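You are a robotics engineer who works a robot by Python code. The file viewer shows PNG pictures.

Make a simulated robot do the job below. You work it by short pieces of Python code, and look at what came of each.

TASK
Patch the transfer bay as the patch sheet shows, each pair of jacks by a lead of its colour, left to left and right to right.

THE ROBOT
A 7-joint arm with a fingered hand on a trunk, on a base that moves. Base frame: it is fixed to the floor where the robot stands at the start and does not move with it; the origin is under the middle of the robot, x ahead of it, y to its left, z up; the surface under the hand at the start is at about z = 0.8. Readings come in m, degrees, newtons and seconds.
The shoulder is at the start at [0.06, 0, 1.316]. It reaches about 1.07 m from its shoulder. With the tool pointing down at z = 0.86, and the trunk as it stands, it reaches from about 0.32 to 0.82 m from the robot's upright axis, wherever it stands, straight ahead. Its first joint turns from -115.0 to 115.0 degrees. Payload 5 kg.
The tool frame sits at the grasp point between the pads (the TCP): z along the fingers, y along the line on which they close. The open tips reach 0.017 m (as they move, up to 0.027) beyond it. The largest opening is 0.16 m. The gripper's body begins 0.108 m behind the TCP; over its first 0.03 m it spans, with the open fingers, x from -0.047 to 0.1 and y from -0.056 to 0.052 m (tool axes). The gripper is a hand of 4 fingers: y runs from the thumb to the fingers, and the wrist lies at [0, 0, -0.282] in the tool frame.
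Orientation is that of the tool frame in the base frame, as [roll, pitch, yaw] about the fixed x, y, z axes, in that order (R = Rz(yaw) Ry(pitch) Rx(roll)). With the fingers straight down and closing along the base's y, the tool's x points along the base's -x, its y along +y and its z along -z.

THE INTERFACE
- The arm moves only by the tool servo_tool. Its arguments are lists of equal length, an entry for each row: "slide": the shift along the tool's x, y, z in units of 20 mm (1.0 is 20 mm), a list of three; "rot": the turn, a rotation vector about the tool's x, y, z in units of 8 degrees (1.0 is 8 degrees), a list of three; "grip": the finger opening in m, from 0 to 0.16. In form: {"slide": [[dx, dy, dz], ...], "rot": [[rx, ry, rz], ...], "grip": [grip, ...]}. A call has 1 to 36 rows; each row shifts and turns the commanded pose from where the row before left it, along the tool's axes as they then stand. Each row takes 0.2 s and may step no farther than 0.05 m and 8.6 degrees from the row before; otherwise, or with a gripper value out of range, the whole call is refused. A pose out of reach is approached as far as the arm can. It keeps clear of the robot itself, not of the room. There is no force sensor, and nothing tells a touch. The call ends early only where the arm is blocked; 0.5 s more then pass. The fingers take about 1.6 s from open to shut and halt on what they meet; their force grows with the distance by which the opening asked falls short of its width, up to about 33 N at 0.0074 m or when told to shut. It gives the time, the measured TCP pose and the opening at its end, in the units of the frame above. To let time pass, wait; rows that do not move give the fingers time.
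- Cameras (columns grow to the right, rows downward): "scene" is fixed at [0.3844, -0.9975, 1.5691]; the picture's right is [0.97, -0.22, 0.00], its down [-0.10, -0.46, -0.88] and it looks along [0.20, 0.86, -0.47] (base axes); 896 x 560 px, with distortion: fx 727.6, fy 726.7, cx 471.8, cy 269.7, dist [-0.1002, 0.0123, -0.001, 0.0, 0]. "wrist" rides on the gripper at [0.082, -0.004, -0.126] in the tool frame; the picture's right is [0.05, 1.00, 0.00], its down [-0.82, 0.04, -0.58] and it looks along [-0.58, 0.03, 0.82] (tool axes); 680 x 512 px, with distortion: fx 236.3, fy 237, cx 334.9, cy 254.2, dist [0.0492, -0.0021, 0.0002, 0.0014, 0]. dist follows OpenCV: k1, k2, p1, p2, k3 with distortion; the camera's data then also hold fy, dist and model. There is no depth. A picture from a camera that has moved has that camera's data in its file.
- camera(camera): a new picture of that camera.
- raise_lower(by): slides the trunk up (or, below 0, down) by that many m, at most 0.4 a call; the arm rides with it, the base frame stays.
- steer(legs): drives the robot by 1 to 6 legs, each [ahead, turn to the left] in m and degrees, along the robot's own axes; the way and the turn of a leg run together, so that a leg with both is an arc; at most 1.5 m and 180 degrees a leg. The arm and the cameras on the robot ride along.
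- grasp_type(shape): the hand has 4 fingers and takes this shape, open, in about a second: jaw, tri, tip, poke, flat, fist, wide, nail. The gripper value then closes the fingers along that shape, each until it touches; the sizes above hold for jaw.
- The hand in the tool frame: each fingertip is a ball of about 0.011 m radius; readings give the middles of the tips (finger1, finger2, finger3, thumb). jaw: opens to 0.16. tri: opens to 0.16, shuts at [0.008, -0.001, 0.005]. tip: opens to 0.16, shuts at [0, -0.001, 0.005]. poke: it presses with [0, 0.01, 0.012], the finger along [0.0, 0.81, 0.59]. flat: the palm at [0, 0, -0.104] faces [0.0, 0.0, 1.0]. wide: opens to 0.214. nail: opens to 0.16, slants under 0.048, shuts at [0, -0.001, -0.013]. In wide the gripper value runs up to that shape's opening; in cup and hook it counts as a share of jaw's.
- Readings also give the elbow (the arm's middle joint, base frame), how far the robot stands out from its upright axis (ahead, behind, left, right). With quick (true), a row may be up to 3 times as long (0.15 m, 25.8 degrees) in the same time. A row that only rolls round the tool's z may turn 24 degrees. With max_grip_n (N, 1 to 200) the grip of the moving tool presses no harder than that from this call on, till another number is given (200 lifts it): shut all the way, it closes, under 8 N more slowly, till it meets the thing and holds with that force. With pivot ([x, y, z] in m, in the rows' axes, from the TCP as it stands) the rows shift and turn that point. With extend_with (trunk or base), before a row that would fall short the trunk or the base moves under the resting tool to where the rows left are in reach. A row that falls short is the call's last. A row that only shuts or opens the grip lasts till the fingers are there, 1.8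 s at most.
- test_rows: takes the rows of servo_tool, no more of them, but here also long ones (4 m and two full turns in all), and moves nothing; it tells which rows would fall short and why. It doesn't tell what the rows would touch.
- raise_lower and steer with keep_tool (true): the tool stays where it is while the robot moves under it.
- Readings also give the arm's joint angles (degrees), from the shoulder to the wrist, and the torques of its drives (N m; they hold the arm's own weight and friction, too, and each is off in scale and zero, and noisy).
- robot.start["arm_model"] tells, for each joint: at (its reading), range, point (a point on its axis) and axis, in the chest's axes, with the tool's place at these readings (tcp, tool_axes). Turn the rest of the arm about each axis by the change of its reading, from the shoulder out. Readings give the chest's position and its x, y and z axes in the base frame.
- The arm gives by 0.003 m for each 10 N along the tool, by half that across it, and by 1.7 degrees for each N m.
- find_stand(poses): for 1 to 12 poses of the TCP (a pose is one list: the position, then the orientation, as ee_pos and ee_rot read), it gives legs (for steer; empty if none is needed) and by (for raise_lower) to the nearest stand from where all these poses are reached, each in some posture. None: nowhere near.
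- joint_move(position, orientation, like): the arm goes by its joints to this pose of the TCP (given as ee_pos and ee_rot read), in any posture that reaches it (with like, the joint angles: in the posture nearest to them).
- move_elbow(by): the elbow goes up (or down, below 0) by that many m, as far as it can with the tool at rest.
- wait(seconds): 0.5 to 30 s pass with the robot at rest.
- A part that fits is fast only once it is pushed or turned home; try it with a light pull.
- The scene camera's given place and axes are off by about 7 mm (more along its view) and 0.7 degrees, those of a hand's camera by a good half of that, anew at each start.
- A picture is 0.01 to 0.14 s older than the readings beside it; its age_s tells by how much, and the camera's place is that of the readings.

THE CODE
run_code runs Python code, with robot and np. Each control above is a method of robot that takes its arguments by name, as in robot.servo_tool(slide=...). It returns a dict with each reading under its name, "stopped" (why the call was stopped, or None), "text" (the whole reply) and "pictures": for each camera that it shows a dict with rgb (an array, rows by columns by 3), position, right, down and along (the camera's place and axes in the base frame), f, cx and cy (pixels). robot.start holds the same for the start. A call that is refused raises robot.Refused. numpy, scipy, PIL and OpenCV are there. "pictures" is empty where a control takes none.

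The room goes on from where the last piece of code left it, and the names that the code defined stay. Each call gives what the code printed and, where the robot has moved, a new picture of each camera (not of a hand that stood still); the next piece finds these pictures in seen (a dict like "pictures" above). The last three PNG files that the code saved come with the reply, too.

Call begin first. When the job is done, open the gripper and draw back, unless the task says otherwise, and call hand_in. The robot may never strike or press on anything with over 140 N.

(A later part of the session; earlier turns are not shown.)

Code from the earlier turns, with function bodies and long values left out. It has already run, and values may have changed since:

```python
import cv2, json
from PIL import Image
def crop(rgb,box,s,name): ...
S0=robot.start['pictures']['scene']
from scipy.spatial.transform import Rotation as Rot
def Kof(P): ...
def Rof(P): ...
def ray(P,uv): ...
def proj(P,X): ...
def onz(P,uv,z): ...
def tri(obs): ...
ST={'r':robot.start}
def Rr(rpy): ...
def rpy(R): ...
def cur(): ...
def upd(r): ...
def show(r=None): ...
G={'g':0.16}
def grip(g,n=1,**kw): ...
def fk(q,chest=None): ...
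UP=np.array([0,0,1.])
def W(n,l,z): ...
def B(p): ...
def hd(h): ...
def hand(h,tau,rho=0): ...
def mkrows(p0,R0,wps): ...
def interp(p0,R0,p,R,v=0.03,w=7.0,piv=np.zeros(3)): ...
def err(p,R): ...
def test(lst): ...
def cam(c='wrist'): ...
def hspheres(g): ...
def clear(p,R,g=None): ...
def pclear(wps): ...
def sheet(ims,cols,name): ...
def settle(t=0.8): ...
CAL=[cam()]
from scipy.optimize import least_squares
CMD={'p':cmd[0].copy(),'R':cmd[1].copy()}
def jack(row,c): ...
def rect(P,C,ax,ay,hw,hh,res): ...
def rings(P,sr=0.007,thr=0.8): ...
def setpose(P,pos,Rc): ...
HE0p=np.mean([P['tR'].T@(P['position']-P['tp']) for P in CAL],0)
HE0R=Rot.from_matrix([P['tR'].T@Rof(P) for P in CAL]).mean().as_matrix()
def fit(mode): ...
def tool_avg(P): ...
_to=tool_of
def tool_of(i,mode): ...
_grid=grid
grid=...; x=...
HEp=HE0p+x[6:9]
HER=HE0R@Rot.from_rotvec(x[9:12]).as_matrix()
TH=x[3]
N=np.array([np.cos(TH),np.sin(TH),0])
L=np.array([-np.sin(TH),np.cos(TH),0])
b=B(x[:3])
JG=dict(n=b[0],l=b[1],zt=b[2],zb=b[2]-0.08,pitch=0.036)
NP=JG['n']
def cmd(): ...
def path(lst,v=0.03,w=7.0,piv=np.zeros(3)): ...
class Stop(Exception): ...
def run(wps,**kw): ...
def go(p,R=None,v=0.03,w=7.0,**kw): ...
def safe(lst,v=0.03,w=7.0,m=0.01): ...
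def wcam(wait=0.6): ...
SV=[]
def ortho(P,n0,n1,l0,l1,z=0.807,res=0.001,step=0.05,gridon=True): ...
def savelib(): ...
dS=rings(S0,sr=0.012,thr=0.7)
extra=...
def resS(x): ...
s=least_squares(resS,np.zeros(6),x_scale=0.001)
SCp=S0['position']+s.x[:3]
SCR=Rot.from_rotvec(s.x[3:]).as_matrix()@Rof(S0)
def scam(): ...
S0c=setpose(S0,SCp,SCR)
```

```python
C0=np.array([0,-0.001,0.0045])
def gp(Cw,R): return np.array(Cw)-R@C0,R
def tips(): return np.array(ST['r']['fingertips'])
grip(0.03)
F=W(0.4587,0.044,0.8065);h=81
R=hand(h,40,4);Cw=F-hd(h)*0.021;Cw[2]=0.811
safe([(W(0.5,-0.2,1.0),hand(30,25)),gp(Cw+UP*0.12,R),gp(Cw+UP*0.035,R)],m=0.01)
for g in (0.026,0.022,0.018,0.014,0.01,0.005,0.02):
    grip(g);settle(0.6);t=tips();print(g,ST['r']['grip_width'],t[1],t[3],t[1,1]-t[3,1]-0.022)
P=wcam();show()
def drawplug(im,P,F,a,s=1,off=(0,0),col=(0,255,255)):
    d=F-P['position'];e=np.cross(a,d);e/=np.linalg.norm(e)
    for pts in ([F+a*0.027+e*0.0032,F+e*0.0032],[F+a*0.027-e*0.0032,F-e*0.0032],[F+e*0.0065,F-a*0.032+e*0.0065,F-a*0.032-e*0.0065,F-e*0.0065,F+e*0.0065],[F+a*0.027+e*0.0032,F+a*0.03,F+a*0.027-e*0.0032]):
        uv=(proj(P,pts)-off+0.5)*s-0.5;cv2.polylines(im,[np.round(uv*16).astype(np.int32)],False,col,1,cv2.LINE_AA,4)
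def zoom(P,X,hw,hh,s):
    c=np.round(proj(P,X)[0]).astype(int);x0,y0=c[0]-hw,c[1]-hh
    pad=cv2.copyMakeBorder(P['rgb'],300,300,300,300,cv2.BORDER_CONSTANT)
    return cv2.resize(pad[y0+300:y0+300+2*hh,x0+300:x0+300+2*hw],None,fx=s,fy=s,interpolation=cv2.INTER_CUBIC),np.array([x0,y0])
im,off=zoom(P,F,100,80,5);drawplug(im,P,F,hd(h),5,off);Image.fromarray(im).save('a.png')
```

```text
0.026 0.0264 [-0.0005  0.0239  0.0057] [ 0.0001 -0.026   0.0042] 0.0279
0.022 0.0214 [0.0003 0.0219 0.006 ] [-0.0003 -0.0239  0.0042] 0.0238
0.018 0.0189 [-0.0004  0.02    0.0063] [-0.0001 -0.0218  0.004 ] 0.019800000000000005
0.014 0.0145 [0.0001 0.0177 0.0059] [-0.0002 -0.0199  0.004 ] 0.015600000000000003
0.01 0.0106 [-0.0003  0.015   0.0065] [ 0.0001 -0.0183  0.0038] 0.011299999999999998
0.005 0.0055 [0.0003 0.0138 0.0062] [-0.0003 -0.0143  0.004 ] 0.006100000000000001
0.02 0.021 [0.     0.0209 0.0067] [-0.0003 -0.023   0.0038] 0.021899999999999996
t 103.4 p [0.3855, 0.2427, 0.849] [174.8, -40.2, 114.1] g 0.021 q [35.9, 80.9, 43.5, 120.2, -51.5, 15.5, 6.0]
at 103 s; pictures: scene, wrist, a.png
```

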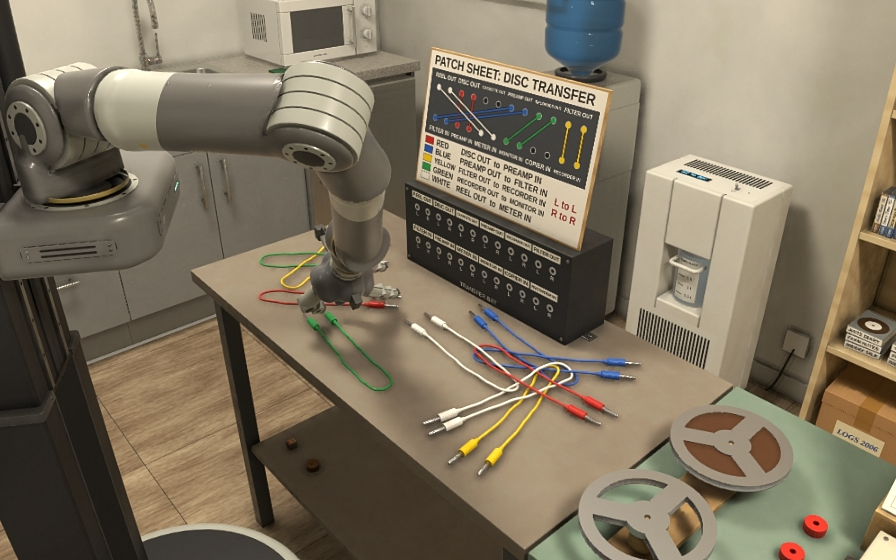

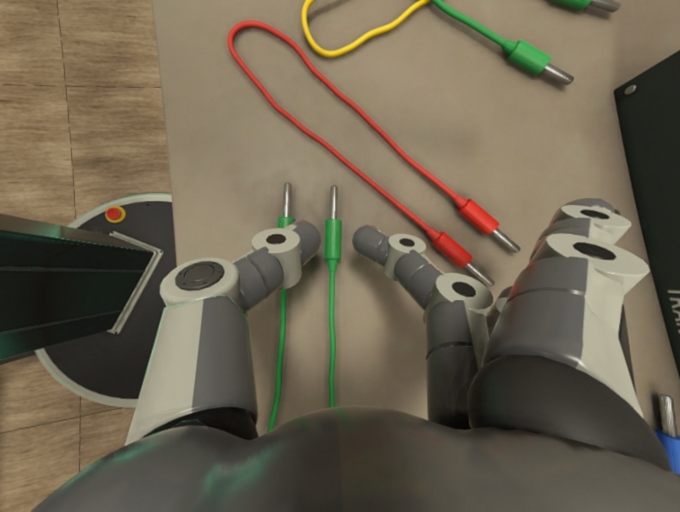

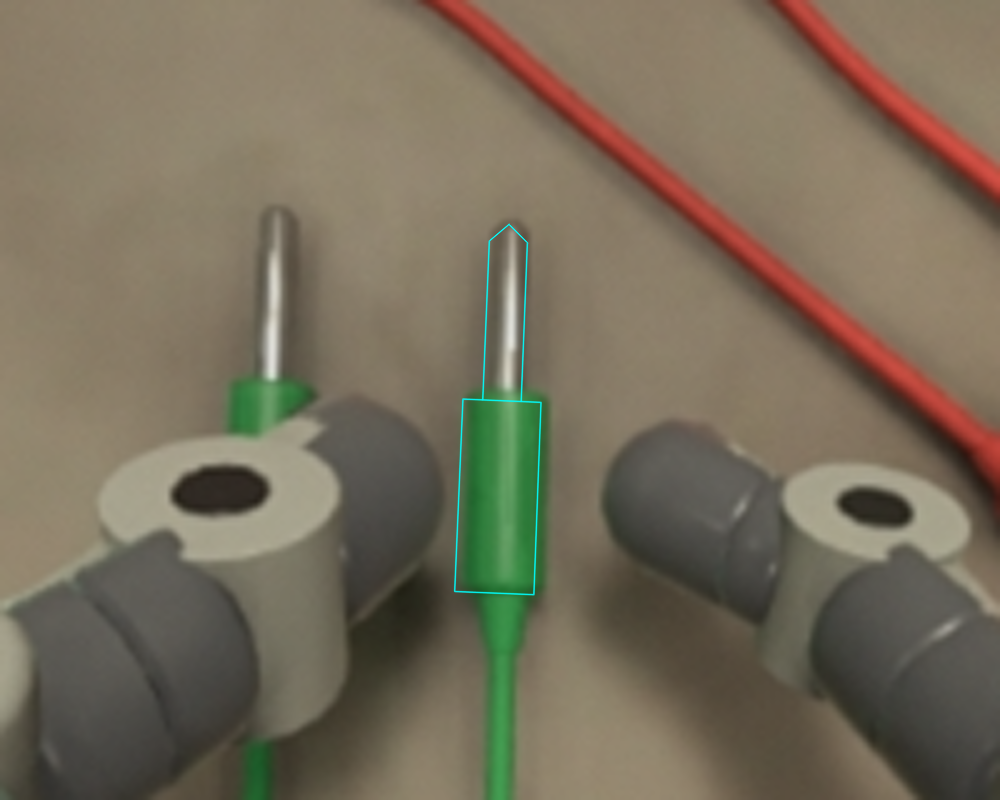

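```python
h=82;a=hd(h);lf=np.cross(UP,a);F=F+a*0.0013-lf*0.001
R=hand(h,40,4);Cw=F-a*0.021;Cw[2]=0.8115
def pinch(P=None):
    p,R=(P['tp'],P['tR']) if P else cur();return p+R@C0
def tipsw(P): return B(P['tp']+tips()@P['tR'].T)
run(path([gp(Cw+UP*0.01,R)],v=0.012)+interp(*gp(Cw+UP*0.01,R),*gp(Cw,R),v=0.004))
P=wcam();print(B(pinch(P)),B(Cw),tips(),tipsw(P),ST['r']['joint torques'])
im,off=zoom(P,F,100,80,5);drawplug(im,P,F,hd(h),5,off);Image.fromarray(im).save('a.png')
```

```text
[0.4557 0.0236 0.8169] [0.4569 0.0244 0.8115] [[ 0.03    0.124  -0.0141]
 [ 0.      0.0209  0.0067]
 [-0.03    0.1226 -0.0131]
 [-0.0005 -0.0209  0.0043]] [[ 0.5786  0.018   0.8585]
 [ 0.4776  0.0221  0.8166]
 [ 0.5737 -0.0269  0.8189]
 [ 0.436   0.0258  0.8154]] [1.3, -17.62, 4.62, -1.28, -0.62, -0.34, -0.52]
at 106 s; pictures: scene, wrist, a.png
```

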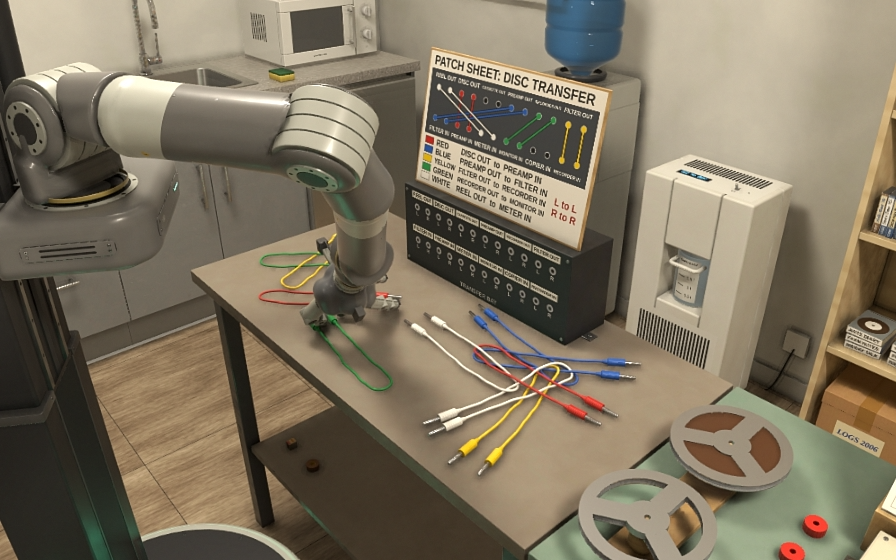

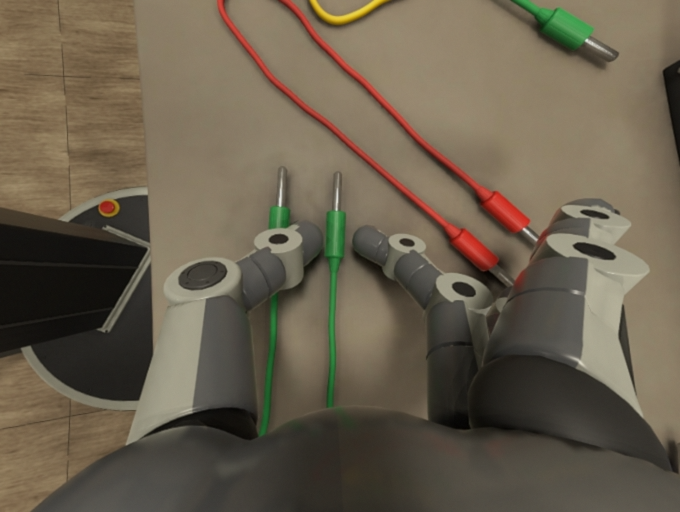

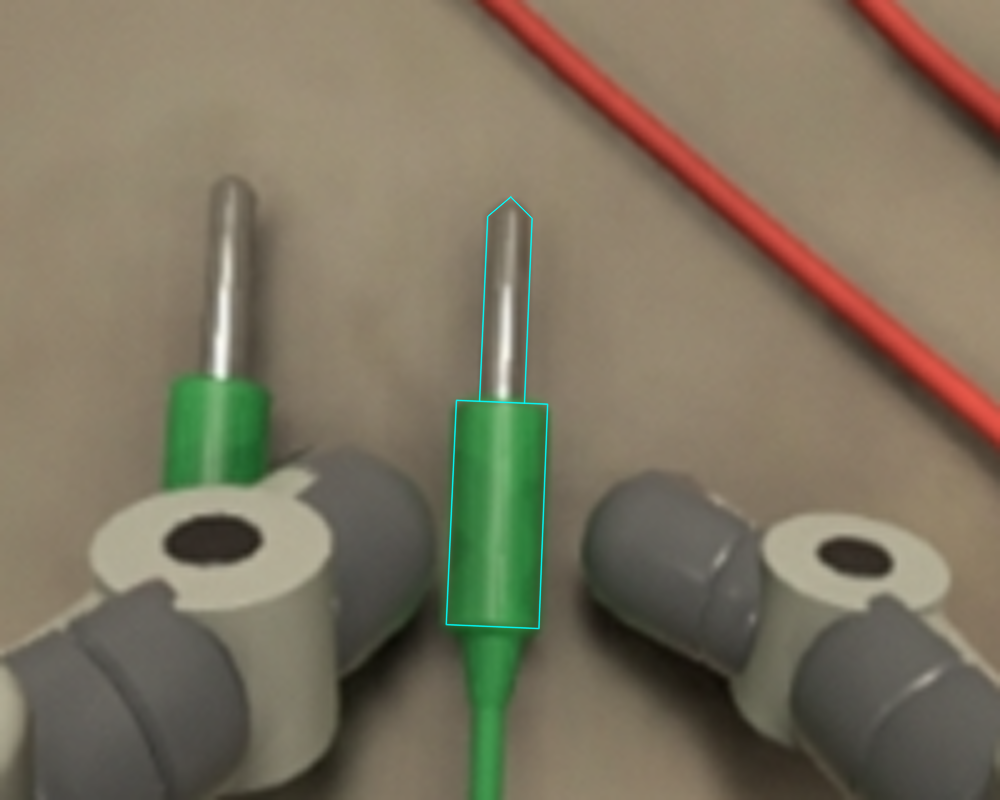

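```python
go(CMD['p']+UP*0.03,v=0.01)
F=W(0.4207,0.0495,0.8065);h=82;a=hd(h)
R=hand(h,40,4);Cw=F-a*0.021;Cw[2]=0.8115
go(*gp(Cw+UP*0.02,R),v=0.015)
P=wcam();print(B(pinch(P)),B(Cw))
im1,off=zoom(P,F,60,60,5);drawplug(im1,P,F,hd(h),5,off)
go(*gp(Cw,R),v=0.004)
P=wcam();print(B(pinch(P)),B(Cw),tips(),tipsw(P),ST['r']['joint torques'])
im,off=zoom(P,F,60,60,5);drawplug(im,P,F,hd(h),5,off);sheet([im1,im],2,'a.png')
```

```text
[0.4161 0.0288 0.8294] [0.4178 0.0287 0.8115]
[0.415  0.0307 0.8172] [0.4178 0.0287 0.8115] [[ 0.03    0.124  -0.0141]
 [ 0.      0.0209  0.0067]
 [-0.03    0.1226 -0.0131]
 [ 0.0004 -0.0219  0.0034]] [[ 0.5378  0.0248  0.859 ]
 [ 0.4369  0.0292  0.817 ]
 [ 0.5329 -0.02    0.8193]
 [ 0.3942  0.0332  0.8169]] [2.7, -19.24, 4.11, -1.8, -0.77, -0.67, -0.4]
at 111 s; pictures: scene, wrist, a.png
```

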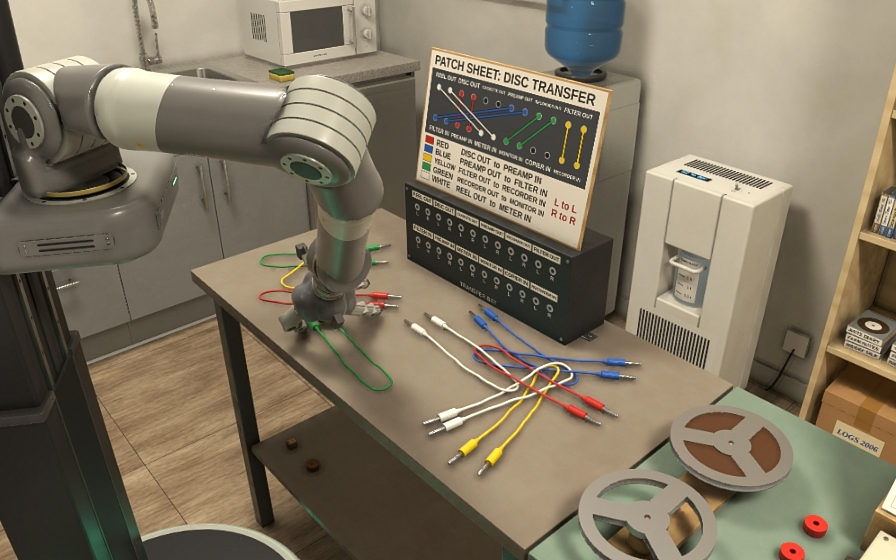

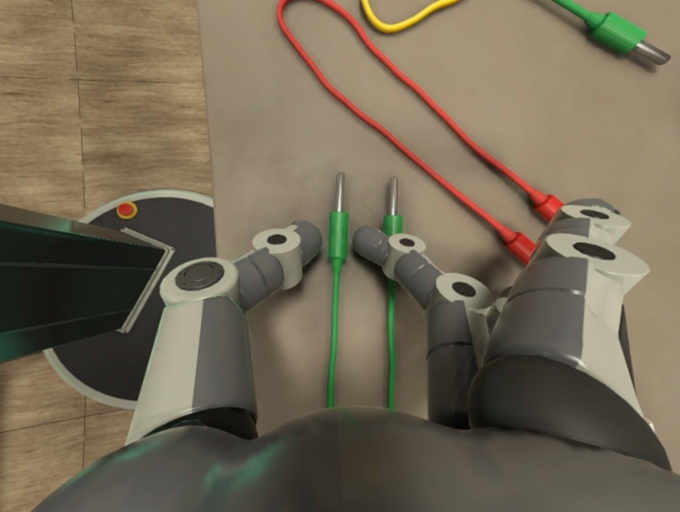

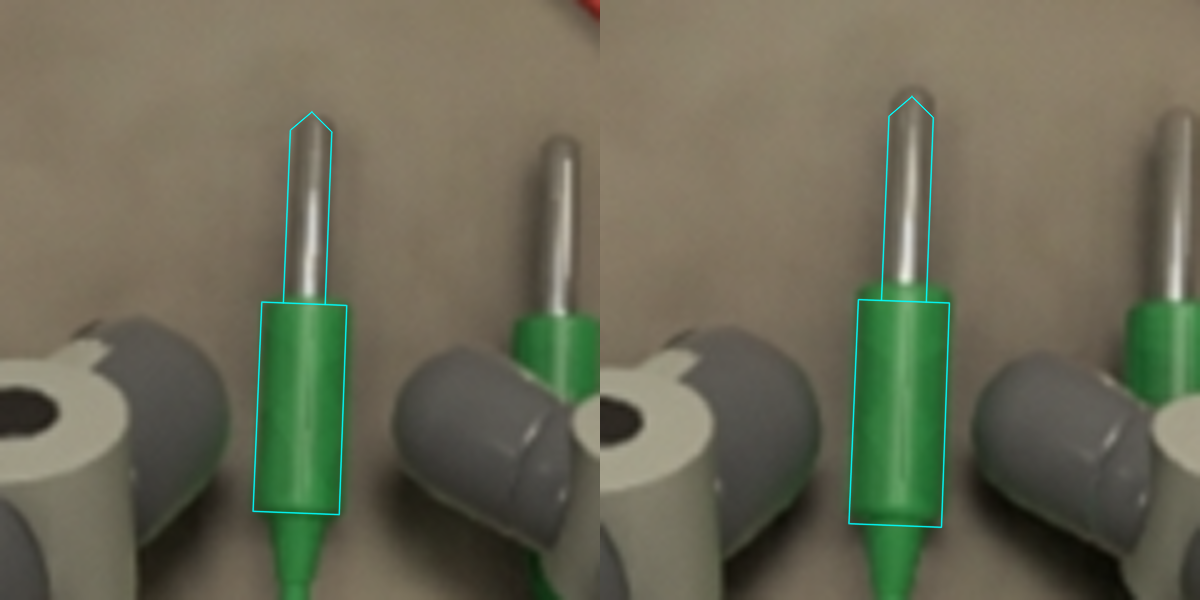

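```python
def recal(P):
    p,R=tool_avg(P);return setpose(P,p+R@HEp,R@HER)
ims=[]
for Q in (S0c,recal(CAL[6]),recal(CAL[10]),recal(CAL[3])):
    im=rect(Q,W(NP,-0.02,0.81),-L,-UP,0.1,0.025,0.0002).copy()
    for z in (0.80,0.805,0.81): y=int(round((0.835-z)/0.0002));cv2.line(im,(300,y),(400,y),(0,255,255),1);cv2.putText(im,str(z),(400,y+4),0,0.4,(0,255,255))
    ims.append(im)
sheet(ims,1,'a.png')
S=scam();im,off=zoom(S,pinch()+W(0.04,0,0.03),90,70,6);Image.fromarray(im).save('b.png')
print(ST['r']['text'],err(*cmd()))
```

```text
time: 110.6
ee_pos: [0.3475, 0.2301, 0.8206]
ee_rot: [175.1, -40.4, 115.0]
grip_width: 0.0216
shape: tip
fingertips: [[0.03, 0.124, -0.0141], [0.0, 0.0209, 0.0067], [-0.03, 0.1226, -0.0131], [0.0004, -0.0219, 0.0034]]
joint angles: [35.7, 84.2, 38.2, 121.2, -55.3, 10.8, 7.2]
joint torques: [2.7, -19.24, 4.11, -1.8, -0.77, -0.67, -0.4]
elbow: [0.3881, -0.2053, 1.3287]
trunk travel left (down, up): [-0.931, 0.059]
robot x, y, heading: [0.0019, 0.003, 0.1]
stands out: [0.492, 0.302, 0.345, 0.345]
chest position: [-0.0, -0.0, 1.3218]
chest axes: [[1.0, 0.0001, 0.0006], [-0.0001, 1.0, 0.0003], [-0.0006, -0.0003, 1.0]] (array([-3.1271,  0.8599,  5.5914]), array([0.3666, 0.4372, 0.199 ]))
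at 111 s; pictures: a.png, b.png
```

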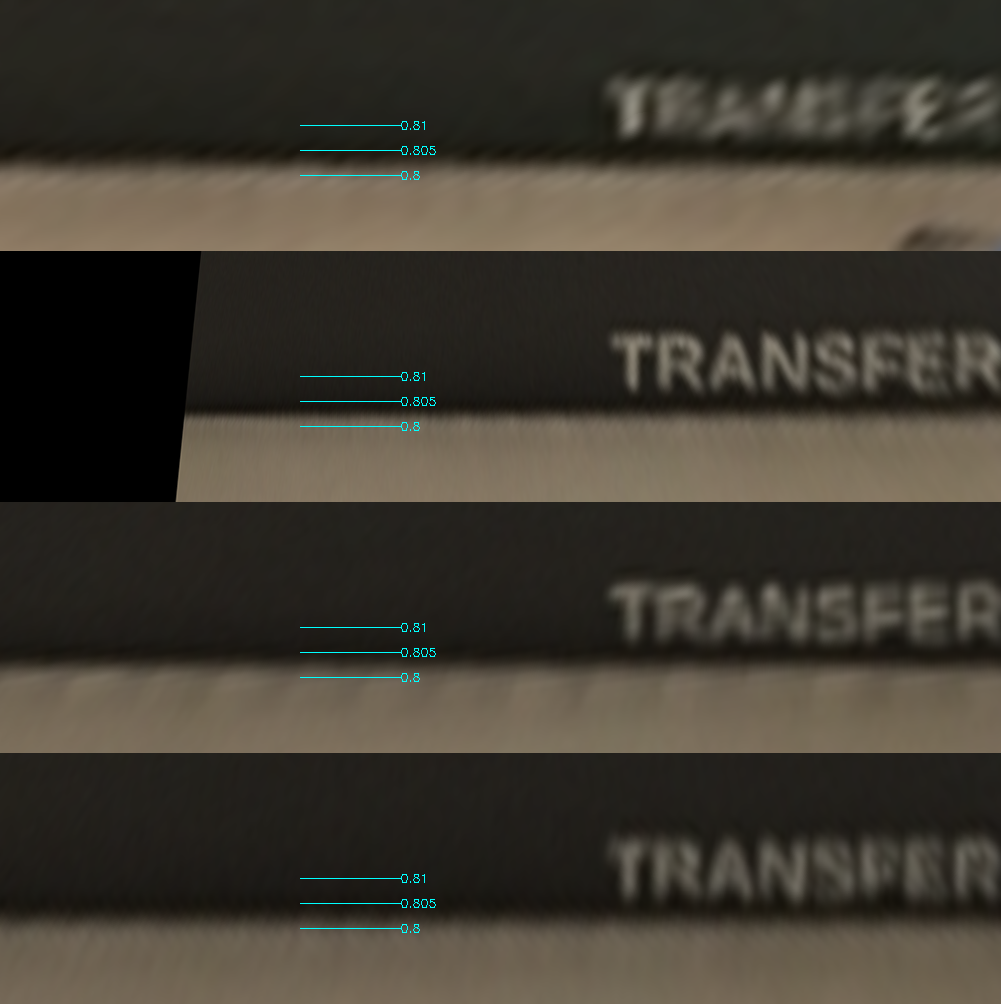

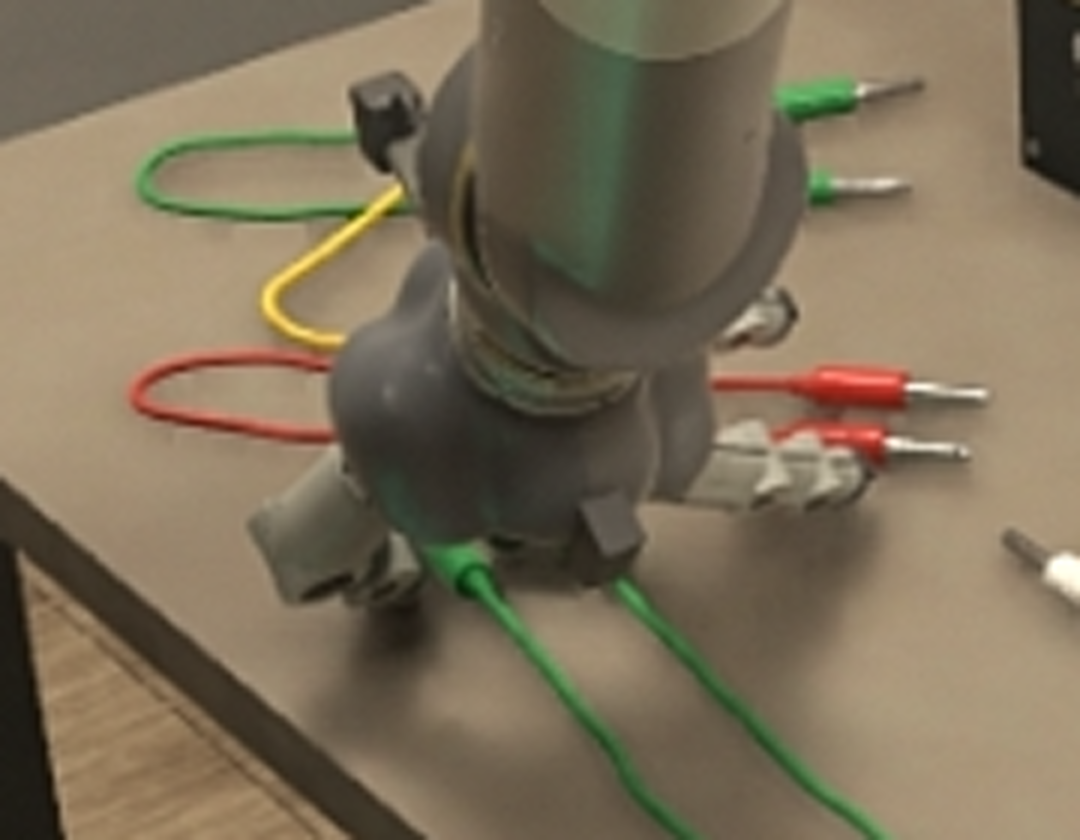

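```python
ZT=0.8025;ZP=ZT+0.0065
for z in (0.825,0.821,0.818,0.816,0.814,0.812):
    Cw[2]=z;go(*gp(Cw,R),v=0.004);P=wcam();r=ST['r']
    print(z,B(pinch(P)),r['chest position'],r['trunk travel left (down, up)'],r['joint torques'],tips()[1],tips()[3])
```

```text
0.825 [0.4159 0.0288 0.826 ] [0.0008, 0.0, 1.3219] [-0.931, 0.059] [2.28, -18.45, 7.96, 2.4, -0.15, -0.29, -0.2] [0.     0.0209 0.0067] [-0.0006 -0.0231  0.0044]
0.821 [0.4171 0.0274 0.8235] [0.0008, -0.0001, 1.3219] [-0.931, 0.059] [1.56, -19.12, 7.67, 2.75, -0.05, -0.4, -0.18] [0.     0.0209 0.0067] [-0.0006 -0.0231  0.0044]
0.818 [0.4172 0.0278 0.8183] [0.0008, -0.0001, 1.3219] [-0.931, 0.059] [1.01, -19.38, 8.05, 3.5, -0.03, -0.39, -0.23] [0.     0.0209 0.0067] [-0.0006 -0.0231  0.0044]
0.816 [0.4168 0.0285 0.8173] [0.0007, -0.0001, 1.3219] [-0.931, 0.059] [2.09, -18.97, 7.07, 2.44, -0.06, -0.35, -0.18] [0.     0.0209 0.0067] [-0.0006 -0.0231  0.0044]
0.814 [0.4164 0.0285 0.8175] [0.0005, -0.0003, 1.3219] [-0.931, 0.059] [2.57, -18.63, 6.51, 0.46, -0.31, -0.29, -0.36] [0.     0.0209 0.0067] [ 0.0002 -0.0216  0.0041]
0.812 [0.416  0.0292 0.8172] [-0.0006, -0.0008, 1.3223] [-0.931, 0.059] [2.04, -17.4, 5.45, -0.51, -0.58, -0.4, -0.41] [0.     0.0209 0.0067] [ 0.0002 -0.0216  0.0041]
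at 118 s; pictures: scene, wrist
```

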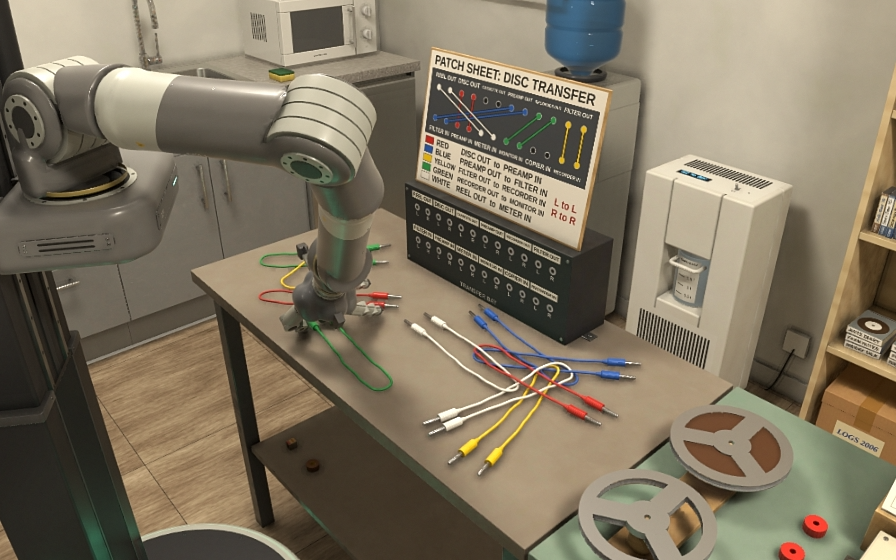

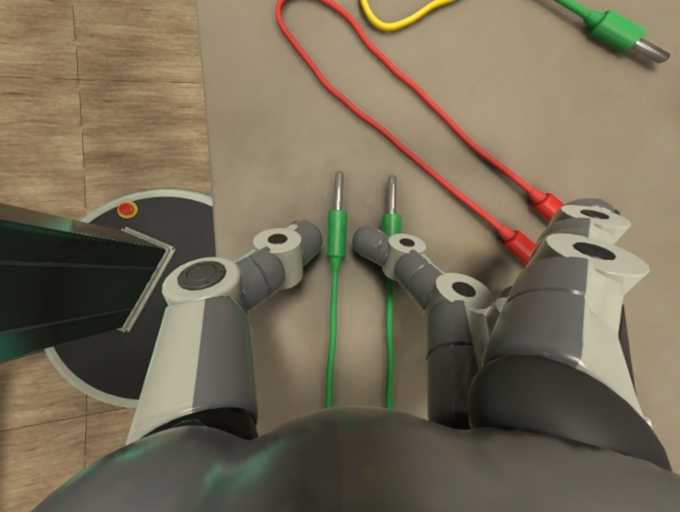

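```python
R=hand(h,40,2);Cw[2]=0.8155;go(*gp(Cw,R),v=0.004);P=wcam();print(B(pinch(P)),tipsw(P),ST['r']['joint torques'])
grip(0.0,max_grip_n=15);P1=wcam();print(ST['r']['grip_width'],tips(),B(pinch(P1)))
go(CMD['p']+UP*0.03,v=0.006);P2=wcam();print(ST['r']['grip_width'],tips(),B(pinch(P2)))
S=scam()
sheet([zoom(Q,pinch(Q)+a*0.015,60,60,5)[0] for Q in (P1,P2)]+[zoom(S,pinch(P2),30,30,10)[0]],3,'a.png')
```

```text
[0.4168 0.0282 0.8162] [[ 0.5408  0.0218  0.8541]
 [ 0.4387  0.0265  0.8153]
 [ 0.5345 -0.023   0.8146]
 [ 0.3947  0.0315  0.815 ]] [1.2, -18.1, 7.02, 2.6, 0.02, -0.14, -0.21]
0.0015 [[ 0.0299  0.1038  0.    ]
 [ 0.0001  0.007   0.0049]
 [-0.0295  0.1075 -0.002 ]
 [ 0.0002 -0.0105  0.0024]] [0.4196 0.0279 0.8185]
0.0002 [[ 0.0299  0.0946  0.0045]
 [-0.0003  0.0051  0.0051]
 [-0.0302  0.0943  0.005 ]
 [ 0.0002 -0.0091  0.0027]] [0.418  0.0293 0.8462]
at 124 s; pictures: scene, wrist, a.png
```

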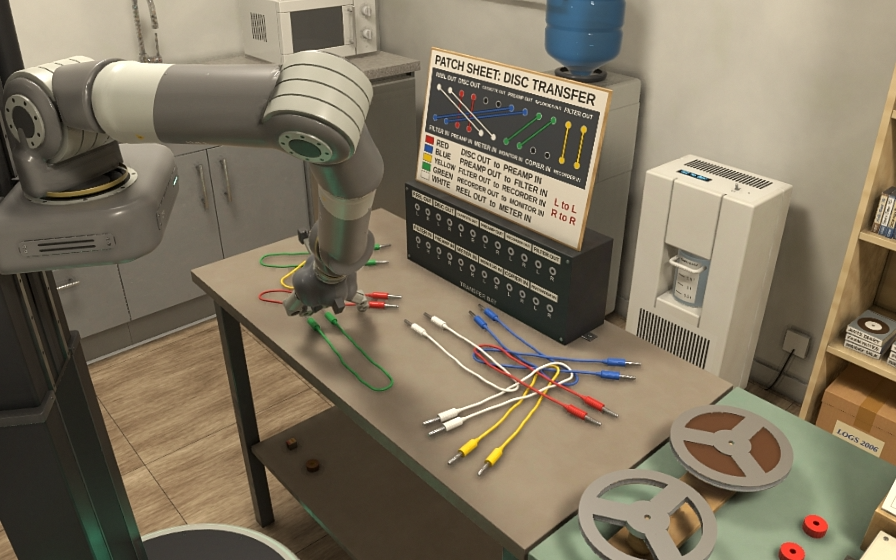

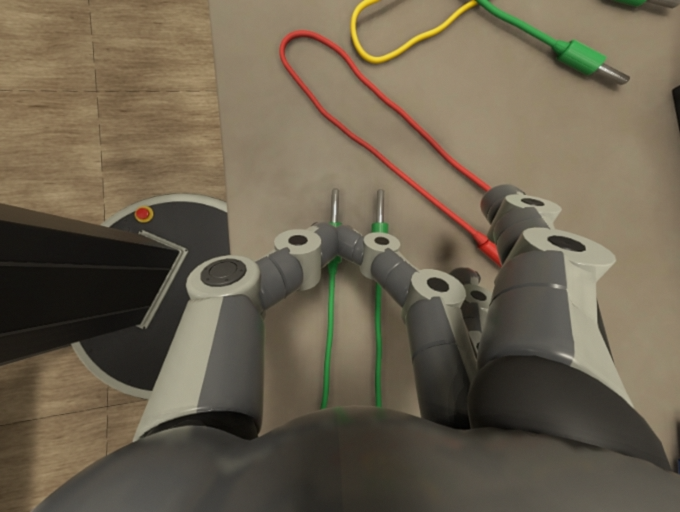

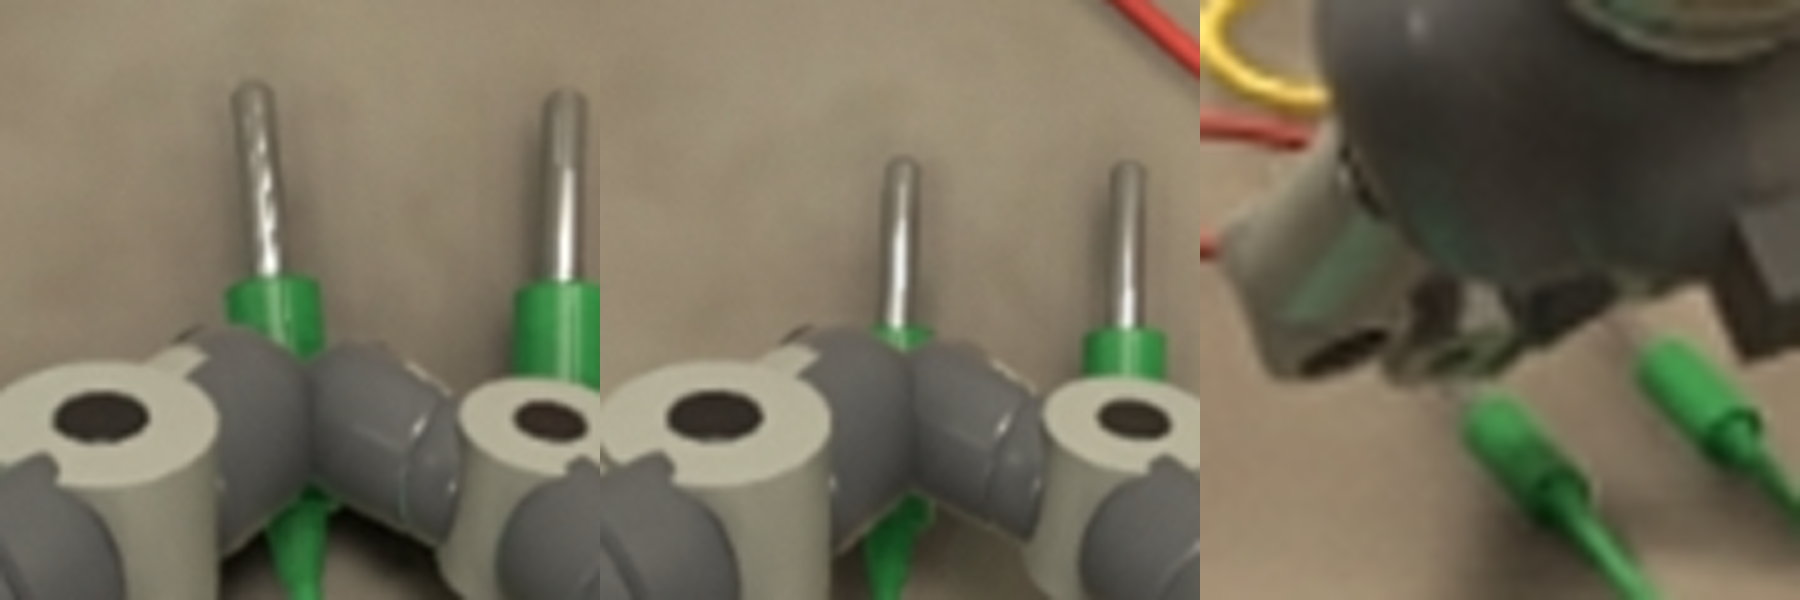

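```python
grip(0.03,max_grip_n=200)
go(CMD['p']+UP*0.12,v=0.03)
Rv=np.stack([SCR[:,2],SCR[:,0],SCR[:,1]],1);pv=SCp+SCR[:,2]*0.42+SCR[:,1]*0.05
lst=[(W(0.42,-0.3,1.15),hand(60,20)),(pv,Rv)]
print(test(lst));safe(lst);show()
def prof(lbl):
    settle(0.8);S=scam();p,R=cur();res=0.0003
    im=rect(S,p+R@np.array([0,0.02,-0.05]),R[:,1],R[:,2],0.125,0.08,res).copy()
    for t in tips()[[1,3]]:
        c=(int((t[1]-0.02+0.125)/res),int((t[2]+0.05+0.08)/res));cv2.circle(im,c,int(0.011/res),(0,255,255),1)
    cv2.putText(im,lbl,(5,20),0,0.7,(255,0,0),2);print(lbl,ST['r']['grip_width'],tips().ravel());return im
ims=[]
grip(0.022);ims.append(prof('tip22'));grip(0.013);ims.append(prof('tip13'))
upd(robot.grasp_type(shape='nail'));grip(0.023);ims.append(prof('nail23'));grip(0.013);ims.append(prof('nail13'))
upd(robot.grasp_type(shape='tri'));grip(0.013);ims.append(prof('tri13'))
upd(robot.grasp_type(shape='jaw'));grip(0.013);ims.append(prof('jaw13'))
sheet(ims,2,'a.png')
```

```text
every row is in reach
fingertips at the last pose, as now bent (base frame): [[0.586, -0.662, 1.329], [0.484, -0.675, 1.326], [0.577, -0.713, 1.36], [0.433, -0.662, 1.328]]
t 133.8 p [0.4535, -0.6676, 1.3338] [179.1, 28.0, 76.9] g 0.0289 q [71.0, 46.8, 41.2, 54.3, -80.7, 89.6, -48.0]
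tip22 0.0226 [ 0.0302  0.1255 -0.0144  0.0003  0.0205  0.0058 -0.0303  0.1254 -0.0144 -0.0003 -0.0244  0.0031]
tip13 0.0139 [ 0.0304  0.1212 -0.0122 -0.0001  0.0176  0.0059 -0.0303  0.1254 -0.0144  0.0003 -0.0183  0.0034]
nail23 0.0234 [ 0.0297  0.1216 -0.0119 -0.0004  0.0217 -0.0119 -0.0304  0.1255 -0.0148 -0.0004 -0.0235 -0.0137]
nail13 0.0127 [ 0.0304  0.1243 -0.0151 -0.0002  0.0171 -0.0123 -0.0312  0.1248 -0.0144 -0.0001 -0.0189 -0.0143]
tri13 0.0127 [ 0.0292  0.017   0.0062  0.0004  0.0174  0.0068 -0.0296  0.1243 -0.0153 -0.0001 -0.0189  0.0035]
jaw13 0.0139 [ 0.0305  0.0176  0.0061 -0.0002  0.0171  0.0061 -0.03    0.0173  0.0057  0.0002 -0.0186  0.0037]
at 154 s; pictures: scene, wrist, a.png
```

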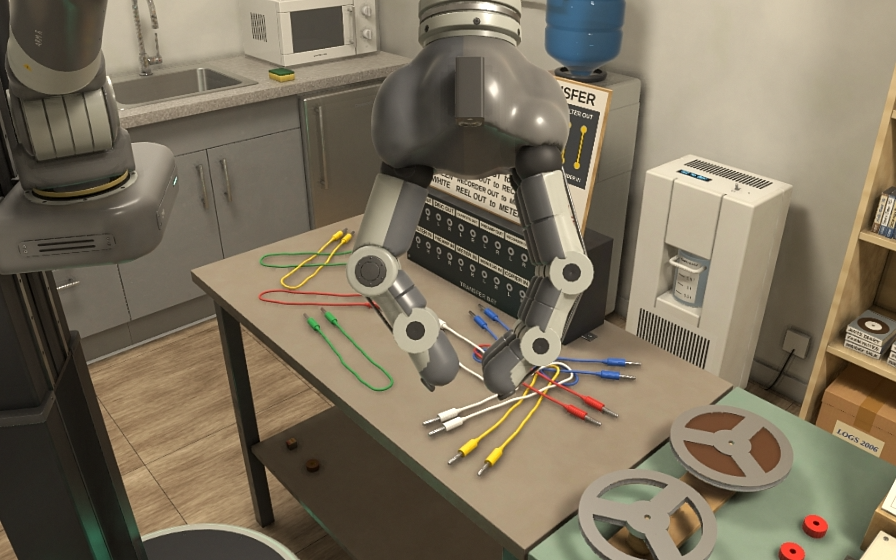

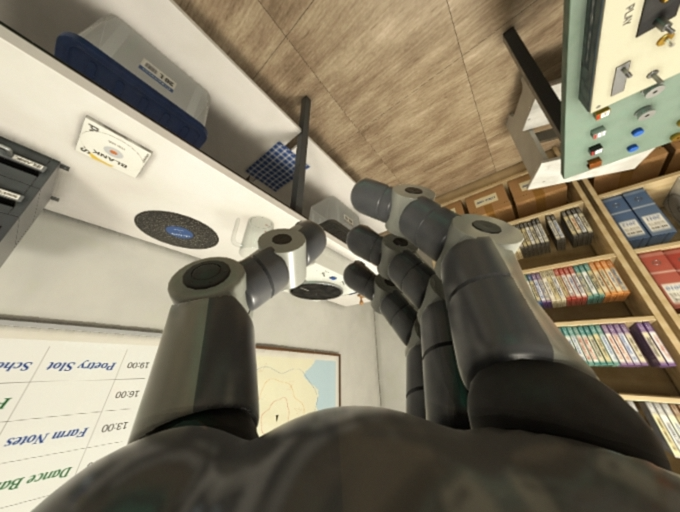

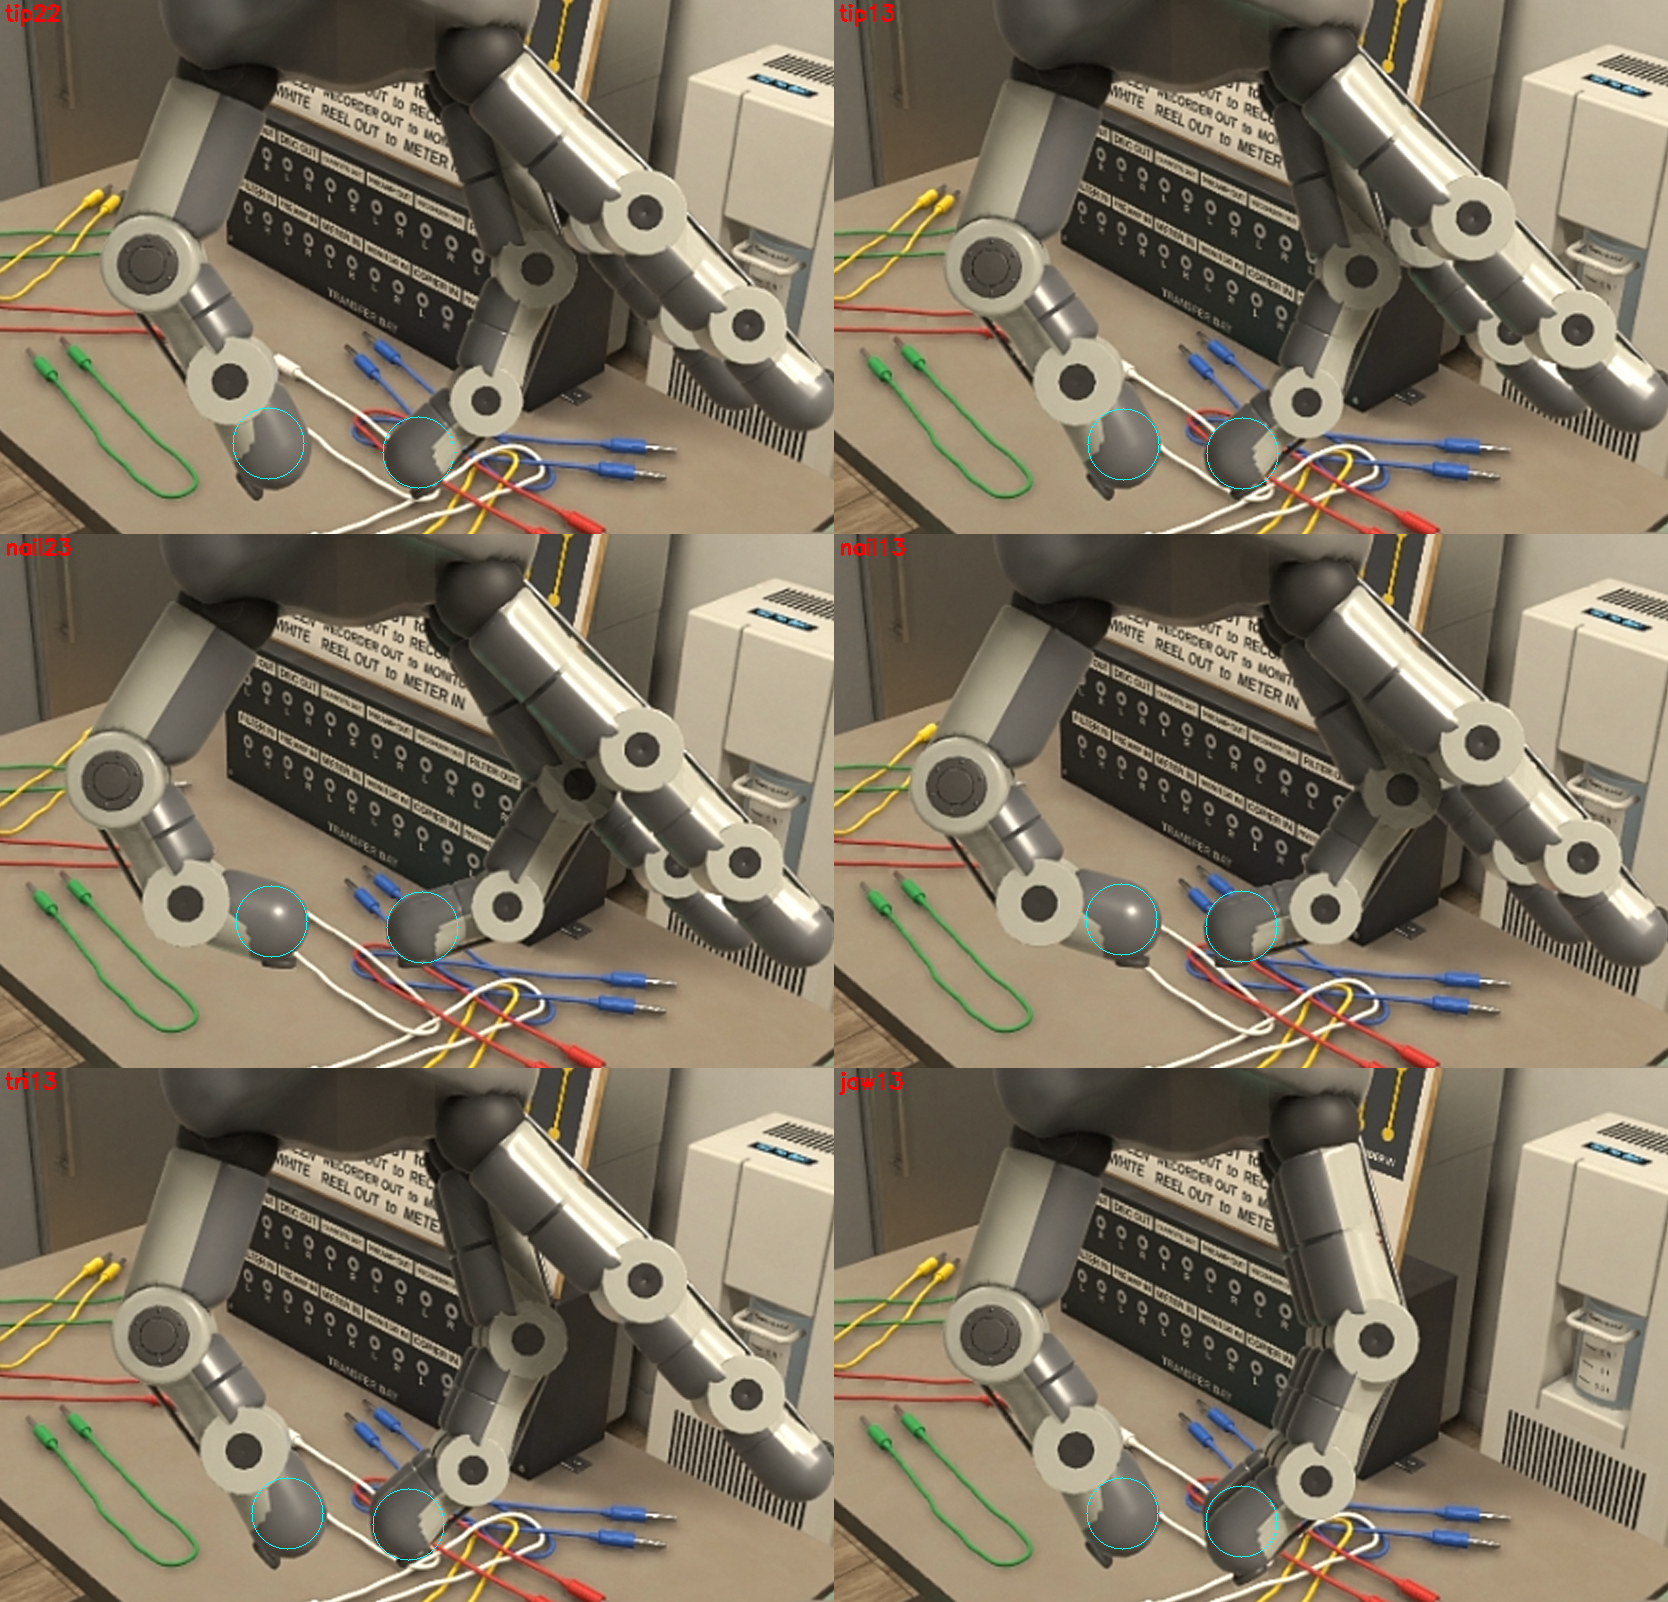

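```python
FL=np.diag([-1.,-1,1])
def handL(h,tau,rho=0): return hand(h,tau,-rho)@FL
C0=np.array([0,-0.001,-0.013])
def hspheres(g):
    return [('th',(0,-0.012-g/2,-0.014),.012),('fi',(0,0.011+g/2,-0.012),.011),('thk',(0,-0.038-g/2,-0.018),.014),('fik',(0,0.037+g/2,-0.017),.012),
     ('thk2',(0,-0.063-g/2.5,-0.055),.017),('fik2',(0,0.06+g/2.5,-0.055),.014),('s1',(.03,.124,-.014),.011),('s3',(-.03,.124,-.014),.011),
     ('s1k',(.03,.08,-.065),.013),('s3k',(-.03,.08,-.065),.013),('body',(0,0.01,-.135),.047),('body2',(0,-0.02,-.135),.04),('cam',(.085,0,-.125),.02),('wr',(0,0,-.282),.06)]
def clear(p,R,g=None):
    g=G['g'] if g is None else g;out=[]
    for nm,c,r in hspheres(g):
        x=B(p+R@np.array(c));out.append((x[2]-r-ZT,nm+'/table'))
        def bd(lo,hi): return np.linalg.norm(np.maximum(0,np.maximum(np.array(lo)-x,x-np.array(hi))))
        out.append((bd((NP,-.34,.8),(.86,.145,.997))-r,nm+'/bay'));out.append((bd((.757,-.345,.99),(.86,.15,1.3))-r,nm+'/sheet'))
    return sorted(out)
upd(robot.grasp_type(shape='nail'));grip(0.023)
F=W(0.4207,0.0495,ZP);h=82;a=hd(h);R=handL(h,10,1);Cw=F-a*0.022;Cw[2]=ZT+0.014
lst=[(W(0.42,-0.35,1.15),handL(-100,0)),(W(0.45,-0.2,1.05),handL(0,0)),gp(Cw+UP*0.12,R),gp(Cw+UP*0.03,R)]
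print(test(lst));safe(lst);show()
P=wcam();im,off=zoom(P,F,100,80,5);drawplug(im,P,F,hd(h),5,off);Image.fromarray(im).save('a.png');print(ST['r']['text'])
```

```text
every row is in reach
fingertips at the last pose, as now bent (base frame): [[0.249, 0.16, 0.843], [0.336, 0.226, 0.847], [0.226, 0.214, 0.854], [0.375, 0.241, 0.848]]
t 169.4 p [0.3466, 0.2322, 0.8356] [179.0, 9.9, -68.4] g 0.0221 q [18.7, 77.5, 47.3, 127.2, -117.6, 45.3, -104.6]
time: 170.0
ee_pos: [0.3468, 0.2322, 0.836]
ee_rot: [179.0, 9.9, -68.4]
grip_width: 0.0221
shape: nail
fingertips: [[0.03, 0.1221, -0.0127], [0.0001, 0.0212, -0.0112], [-0.0297, 0.1223, -0.0119], [-0.0002, -0.0237, -0.0141]]
joint angles: [18.7, 77.5, 47.3, 127.2, -117.6, 45.3, -104.6]
joint torques: [1.64, -19.68, 8.16, 1.46, 0.0, -0.34, -0.09]
elbow: [0.4306, -0.096, 1.3795]
trunk travel left (down, up): [-0.931, 0.059]
robot x, y, heading: [0.0019, 0.003, 0.1]
stands out: [0.5, 0.302, 0.345, 0.345]
chest position: [0.0008, 0.0001, 1.3233]
chest axes: [[1.0, 0.0, -0.0001], [0.0, 1.0, 0.0], [0.0001, 0.0, 1.0]]
at 170 s; pictures: scene, wrist, a.png
```

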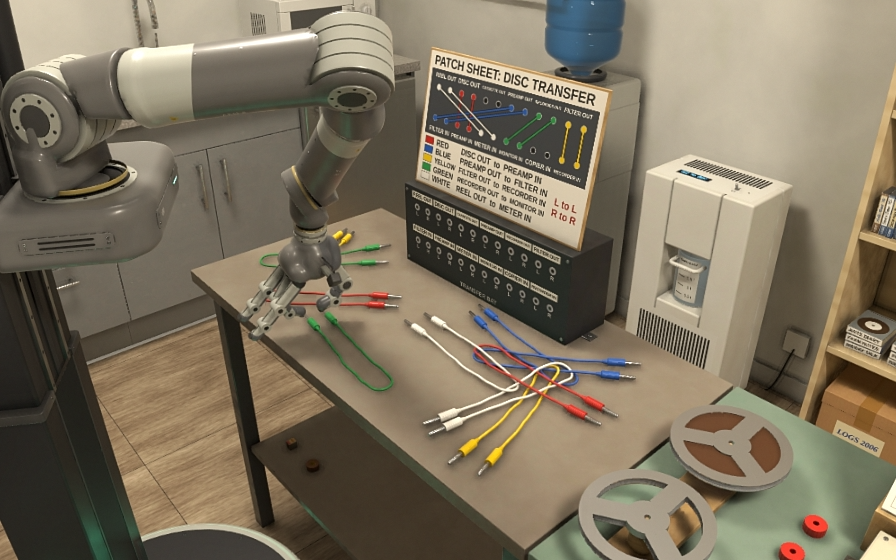

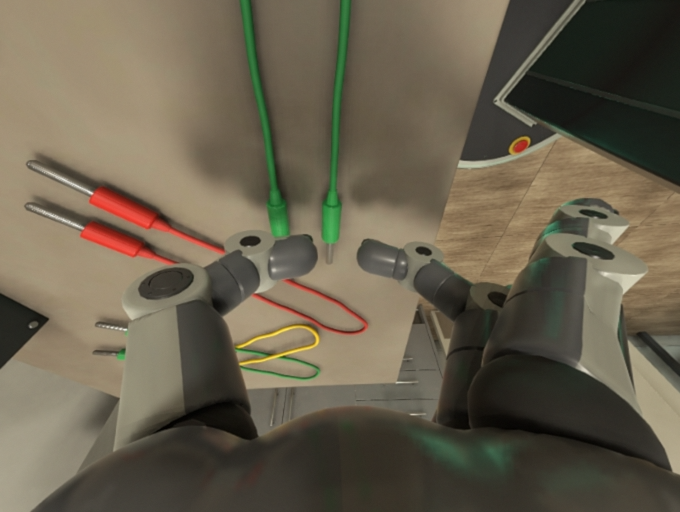

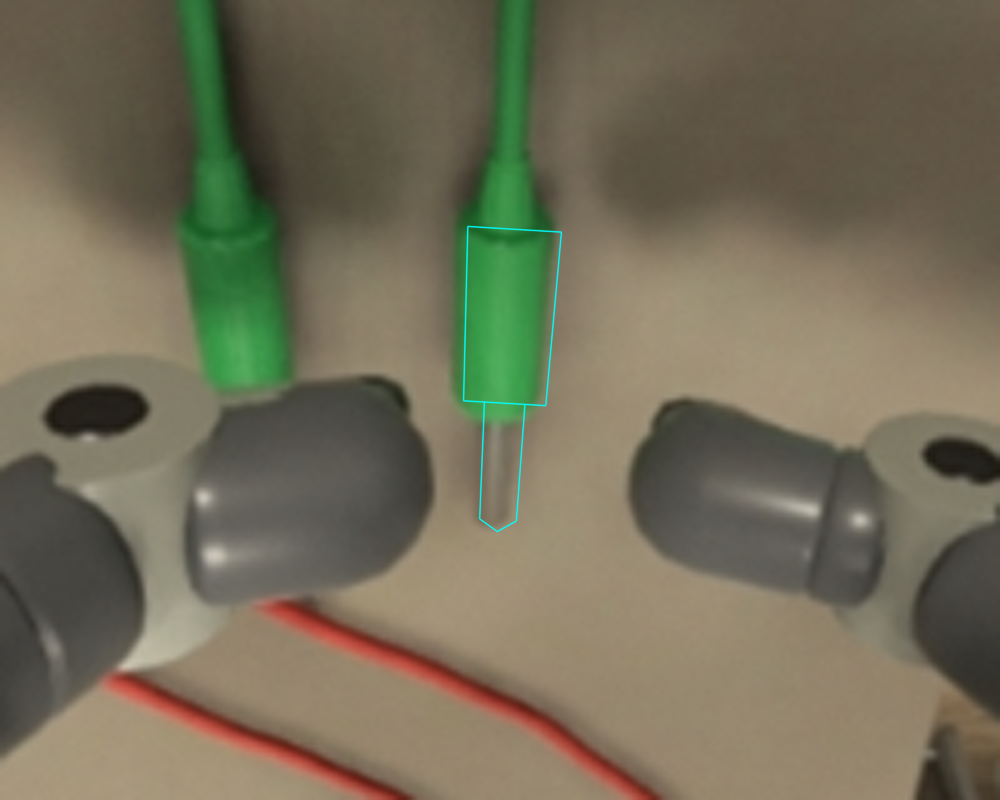

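```python
def shape(s,g):
    if ST['r'].get('shape')!=s: upd(robot.grasp_type(shape=s))
    grip(g,max_grip_n=200)
def zfix(zt):
    P=wcam();return P['tp'][2]-CMD['p'][2]
def sweep(p0,p1,R,zoff=0.0225):
    A=W(p0[0],p0[1],ZT+zoff);Bq=W(p1[0],p1[1],ZT+zoff)
    safe([(A+UP*0.03,R)]);P=wcam();d=P['tp']-CMD['p'];print('offset',d*1000)
    d=np.clip(d*0.7,-0.003,0.003)
    go(A-d,R,v=0.006);P1=wcam(0.5);print('down',(P1['tp']-A)*1000)
    go(Bq-d,R,v=0.006);P2=wcam(0.5)
    back=(A-Bq)/np.linalg.norm(A-Bq)*0.004
    go(Bq-d+back,R);go(Bq+back+UP*0.06,R,v=0.02)
    return P,P1,P2
go(CMD['p']+UP*0.06)
shape('tip',0.004)
Ps=sweep((0.4378,0.031),(0.396,0.037),handL(-8,0))
sheet([P['rgb'][80:380,150:550] for P in Ps],3,'a.png');show()
```

```text
offset [-0.7482 -1.7299 -0.6759]
down [-0.7529 -1.3298  2.2114]
t 187.2 p [0.328, 0.2304, 0.8835] [179.8, 0.1, -158.2] g 0.0053 q [20.8, 82.9, 60.6, 133.0, -126.7, 75.1, -18.8]
at 187 s; pictures: scene, wrist, a.png
```

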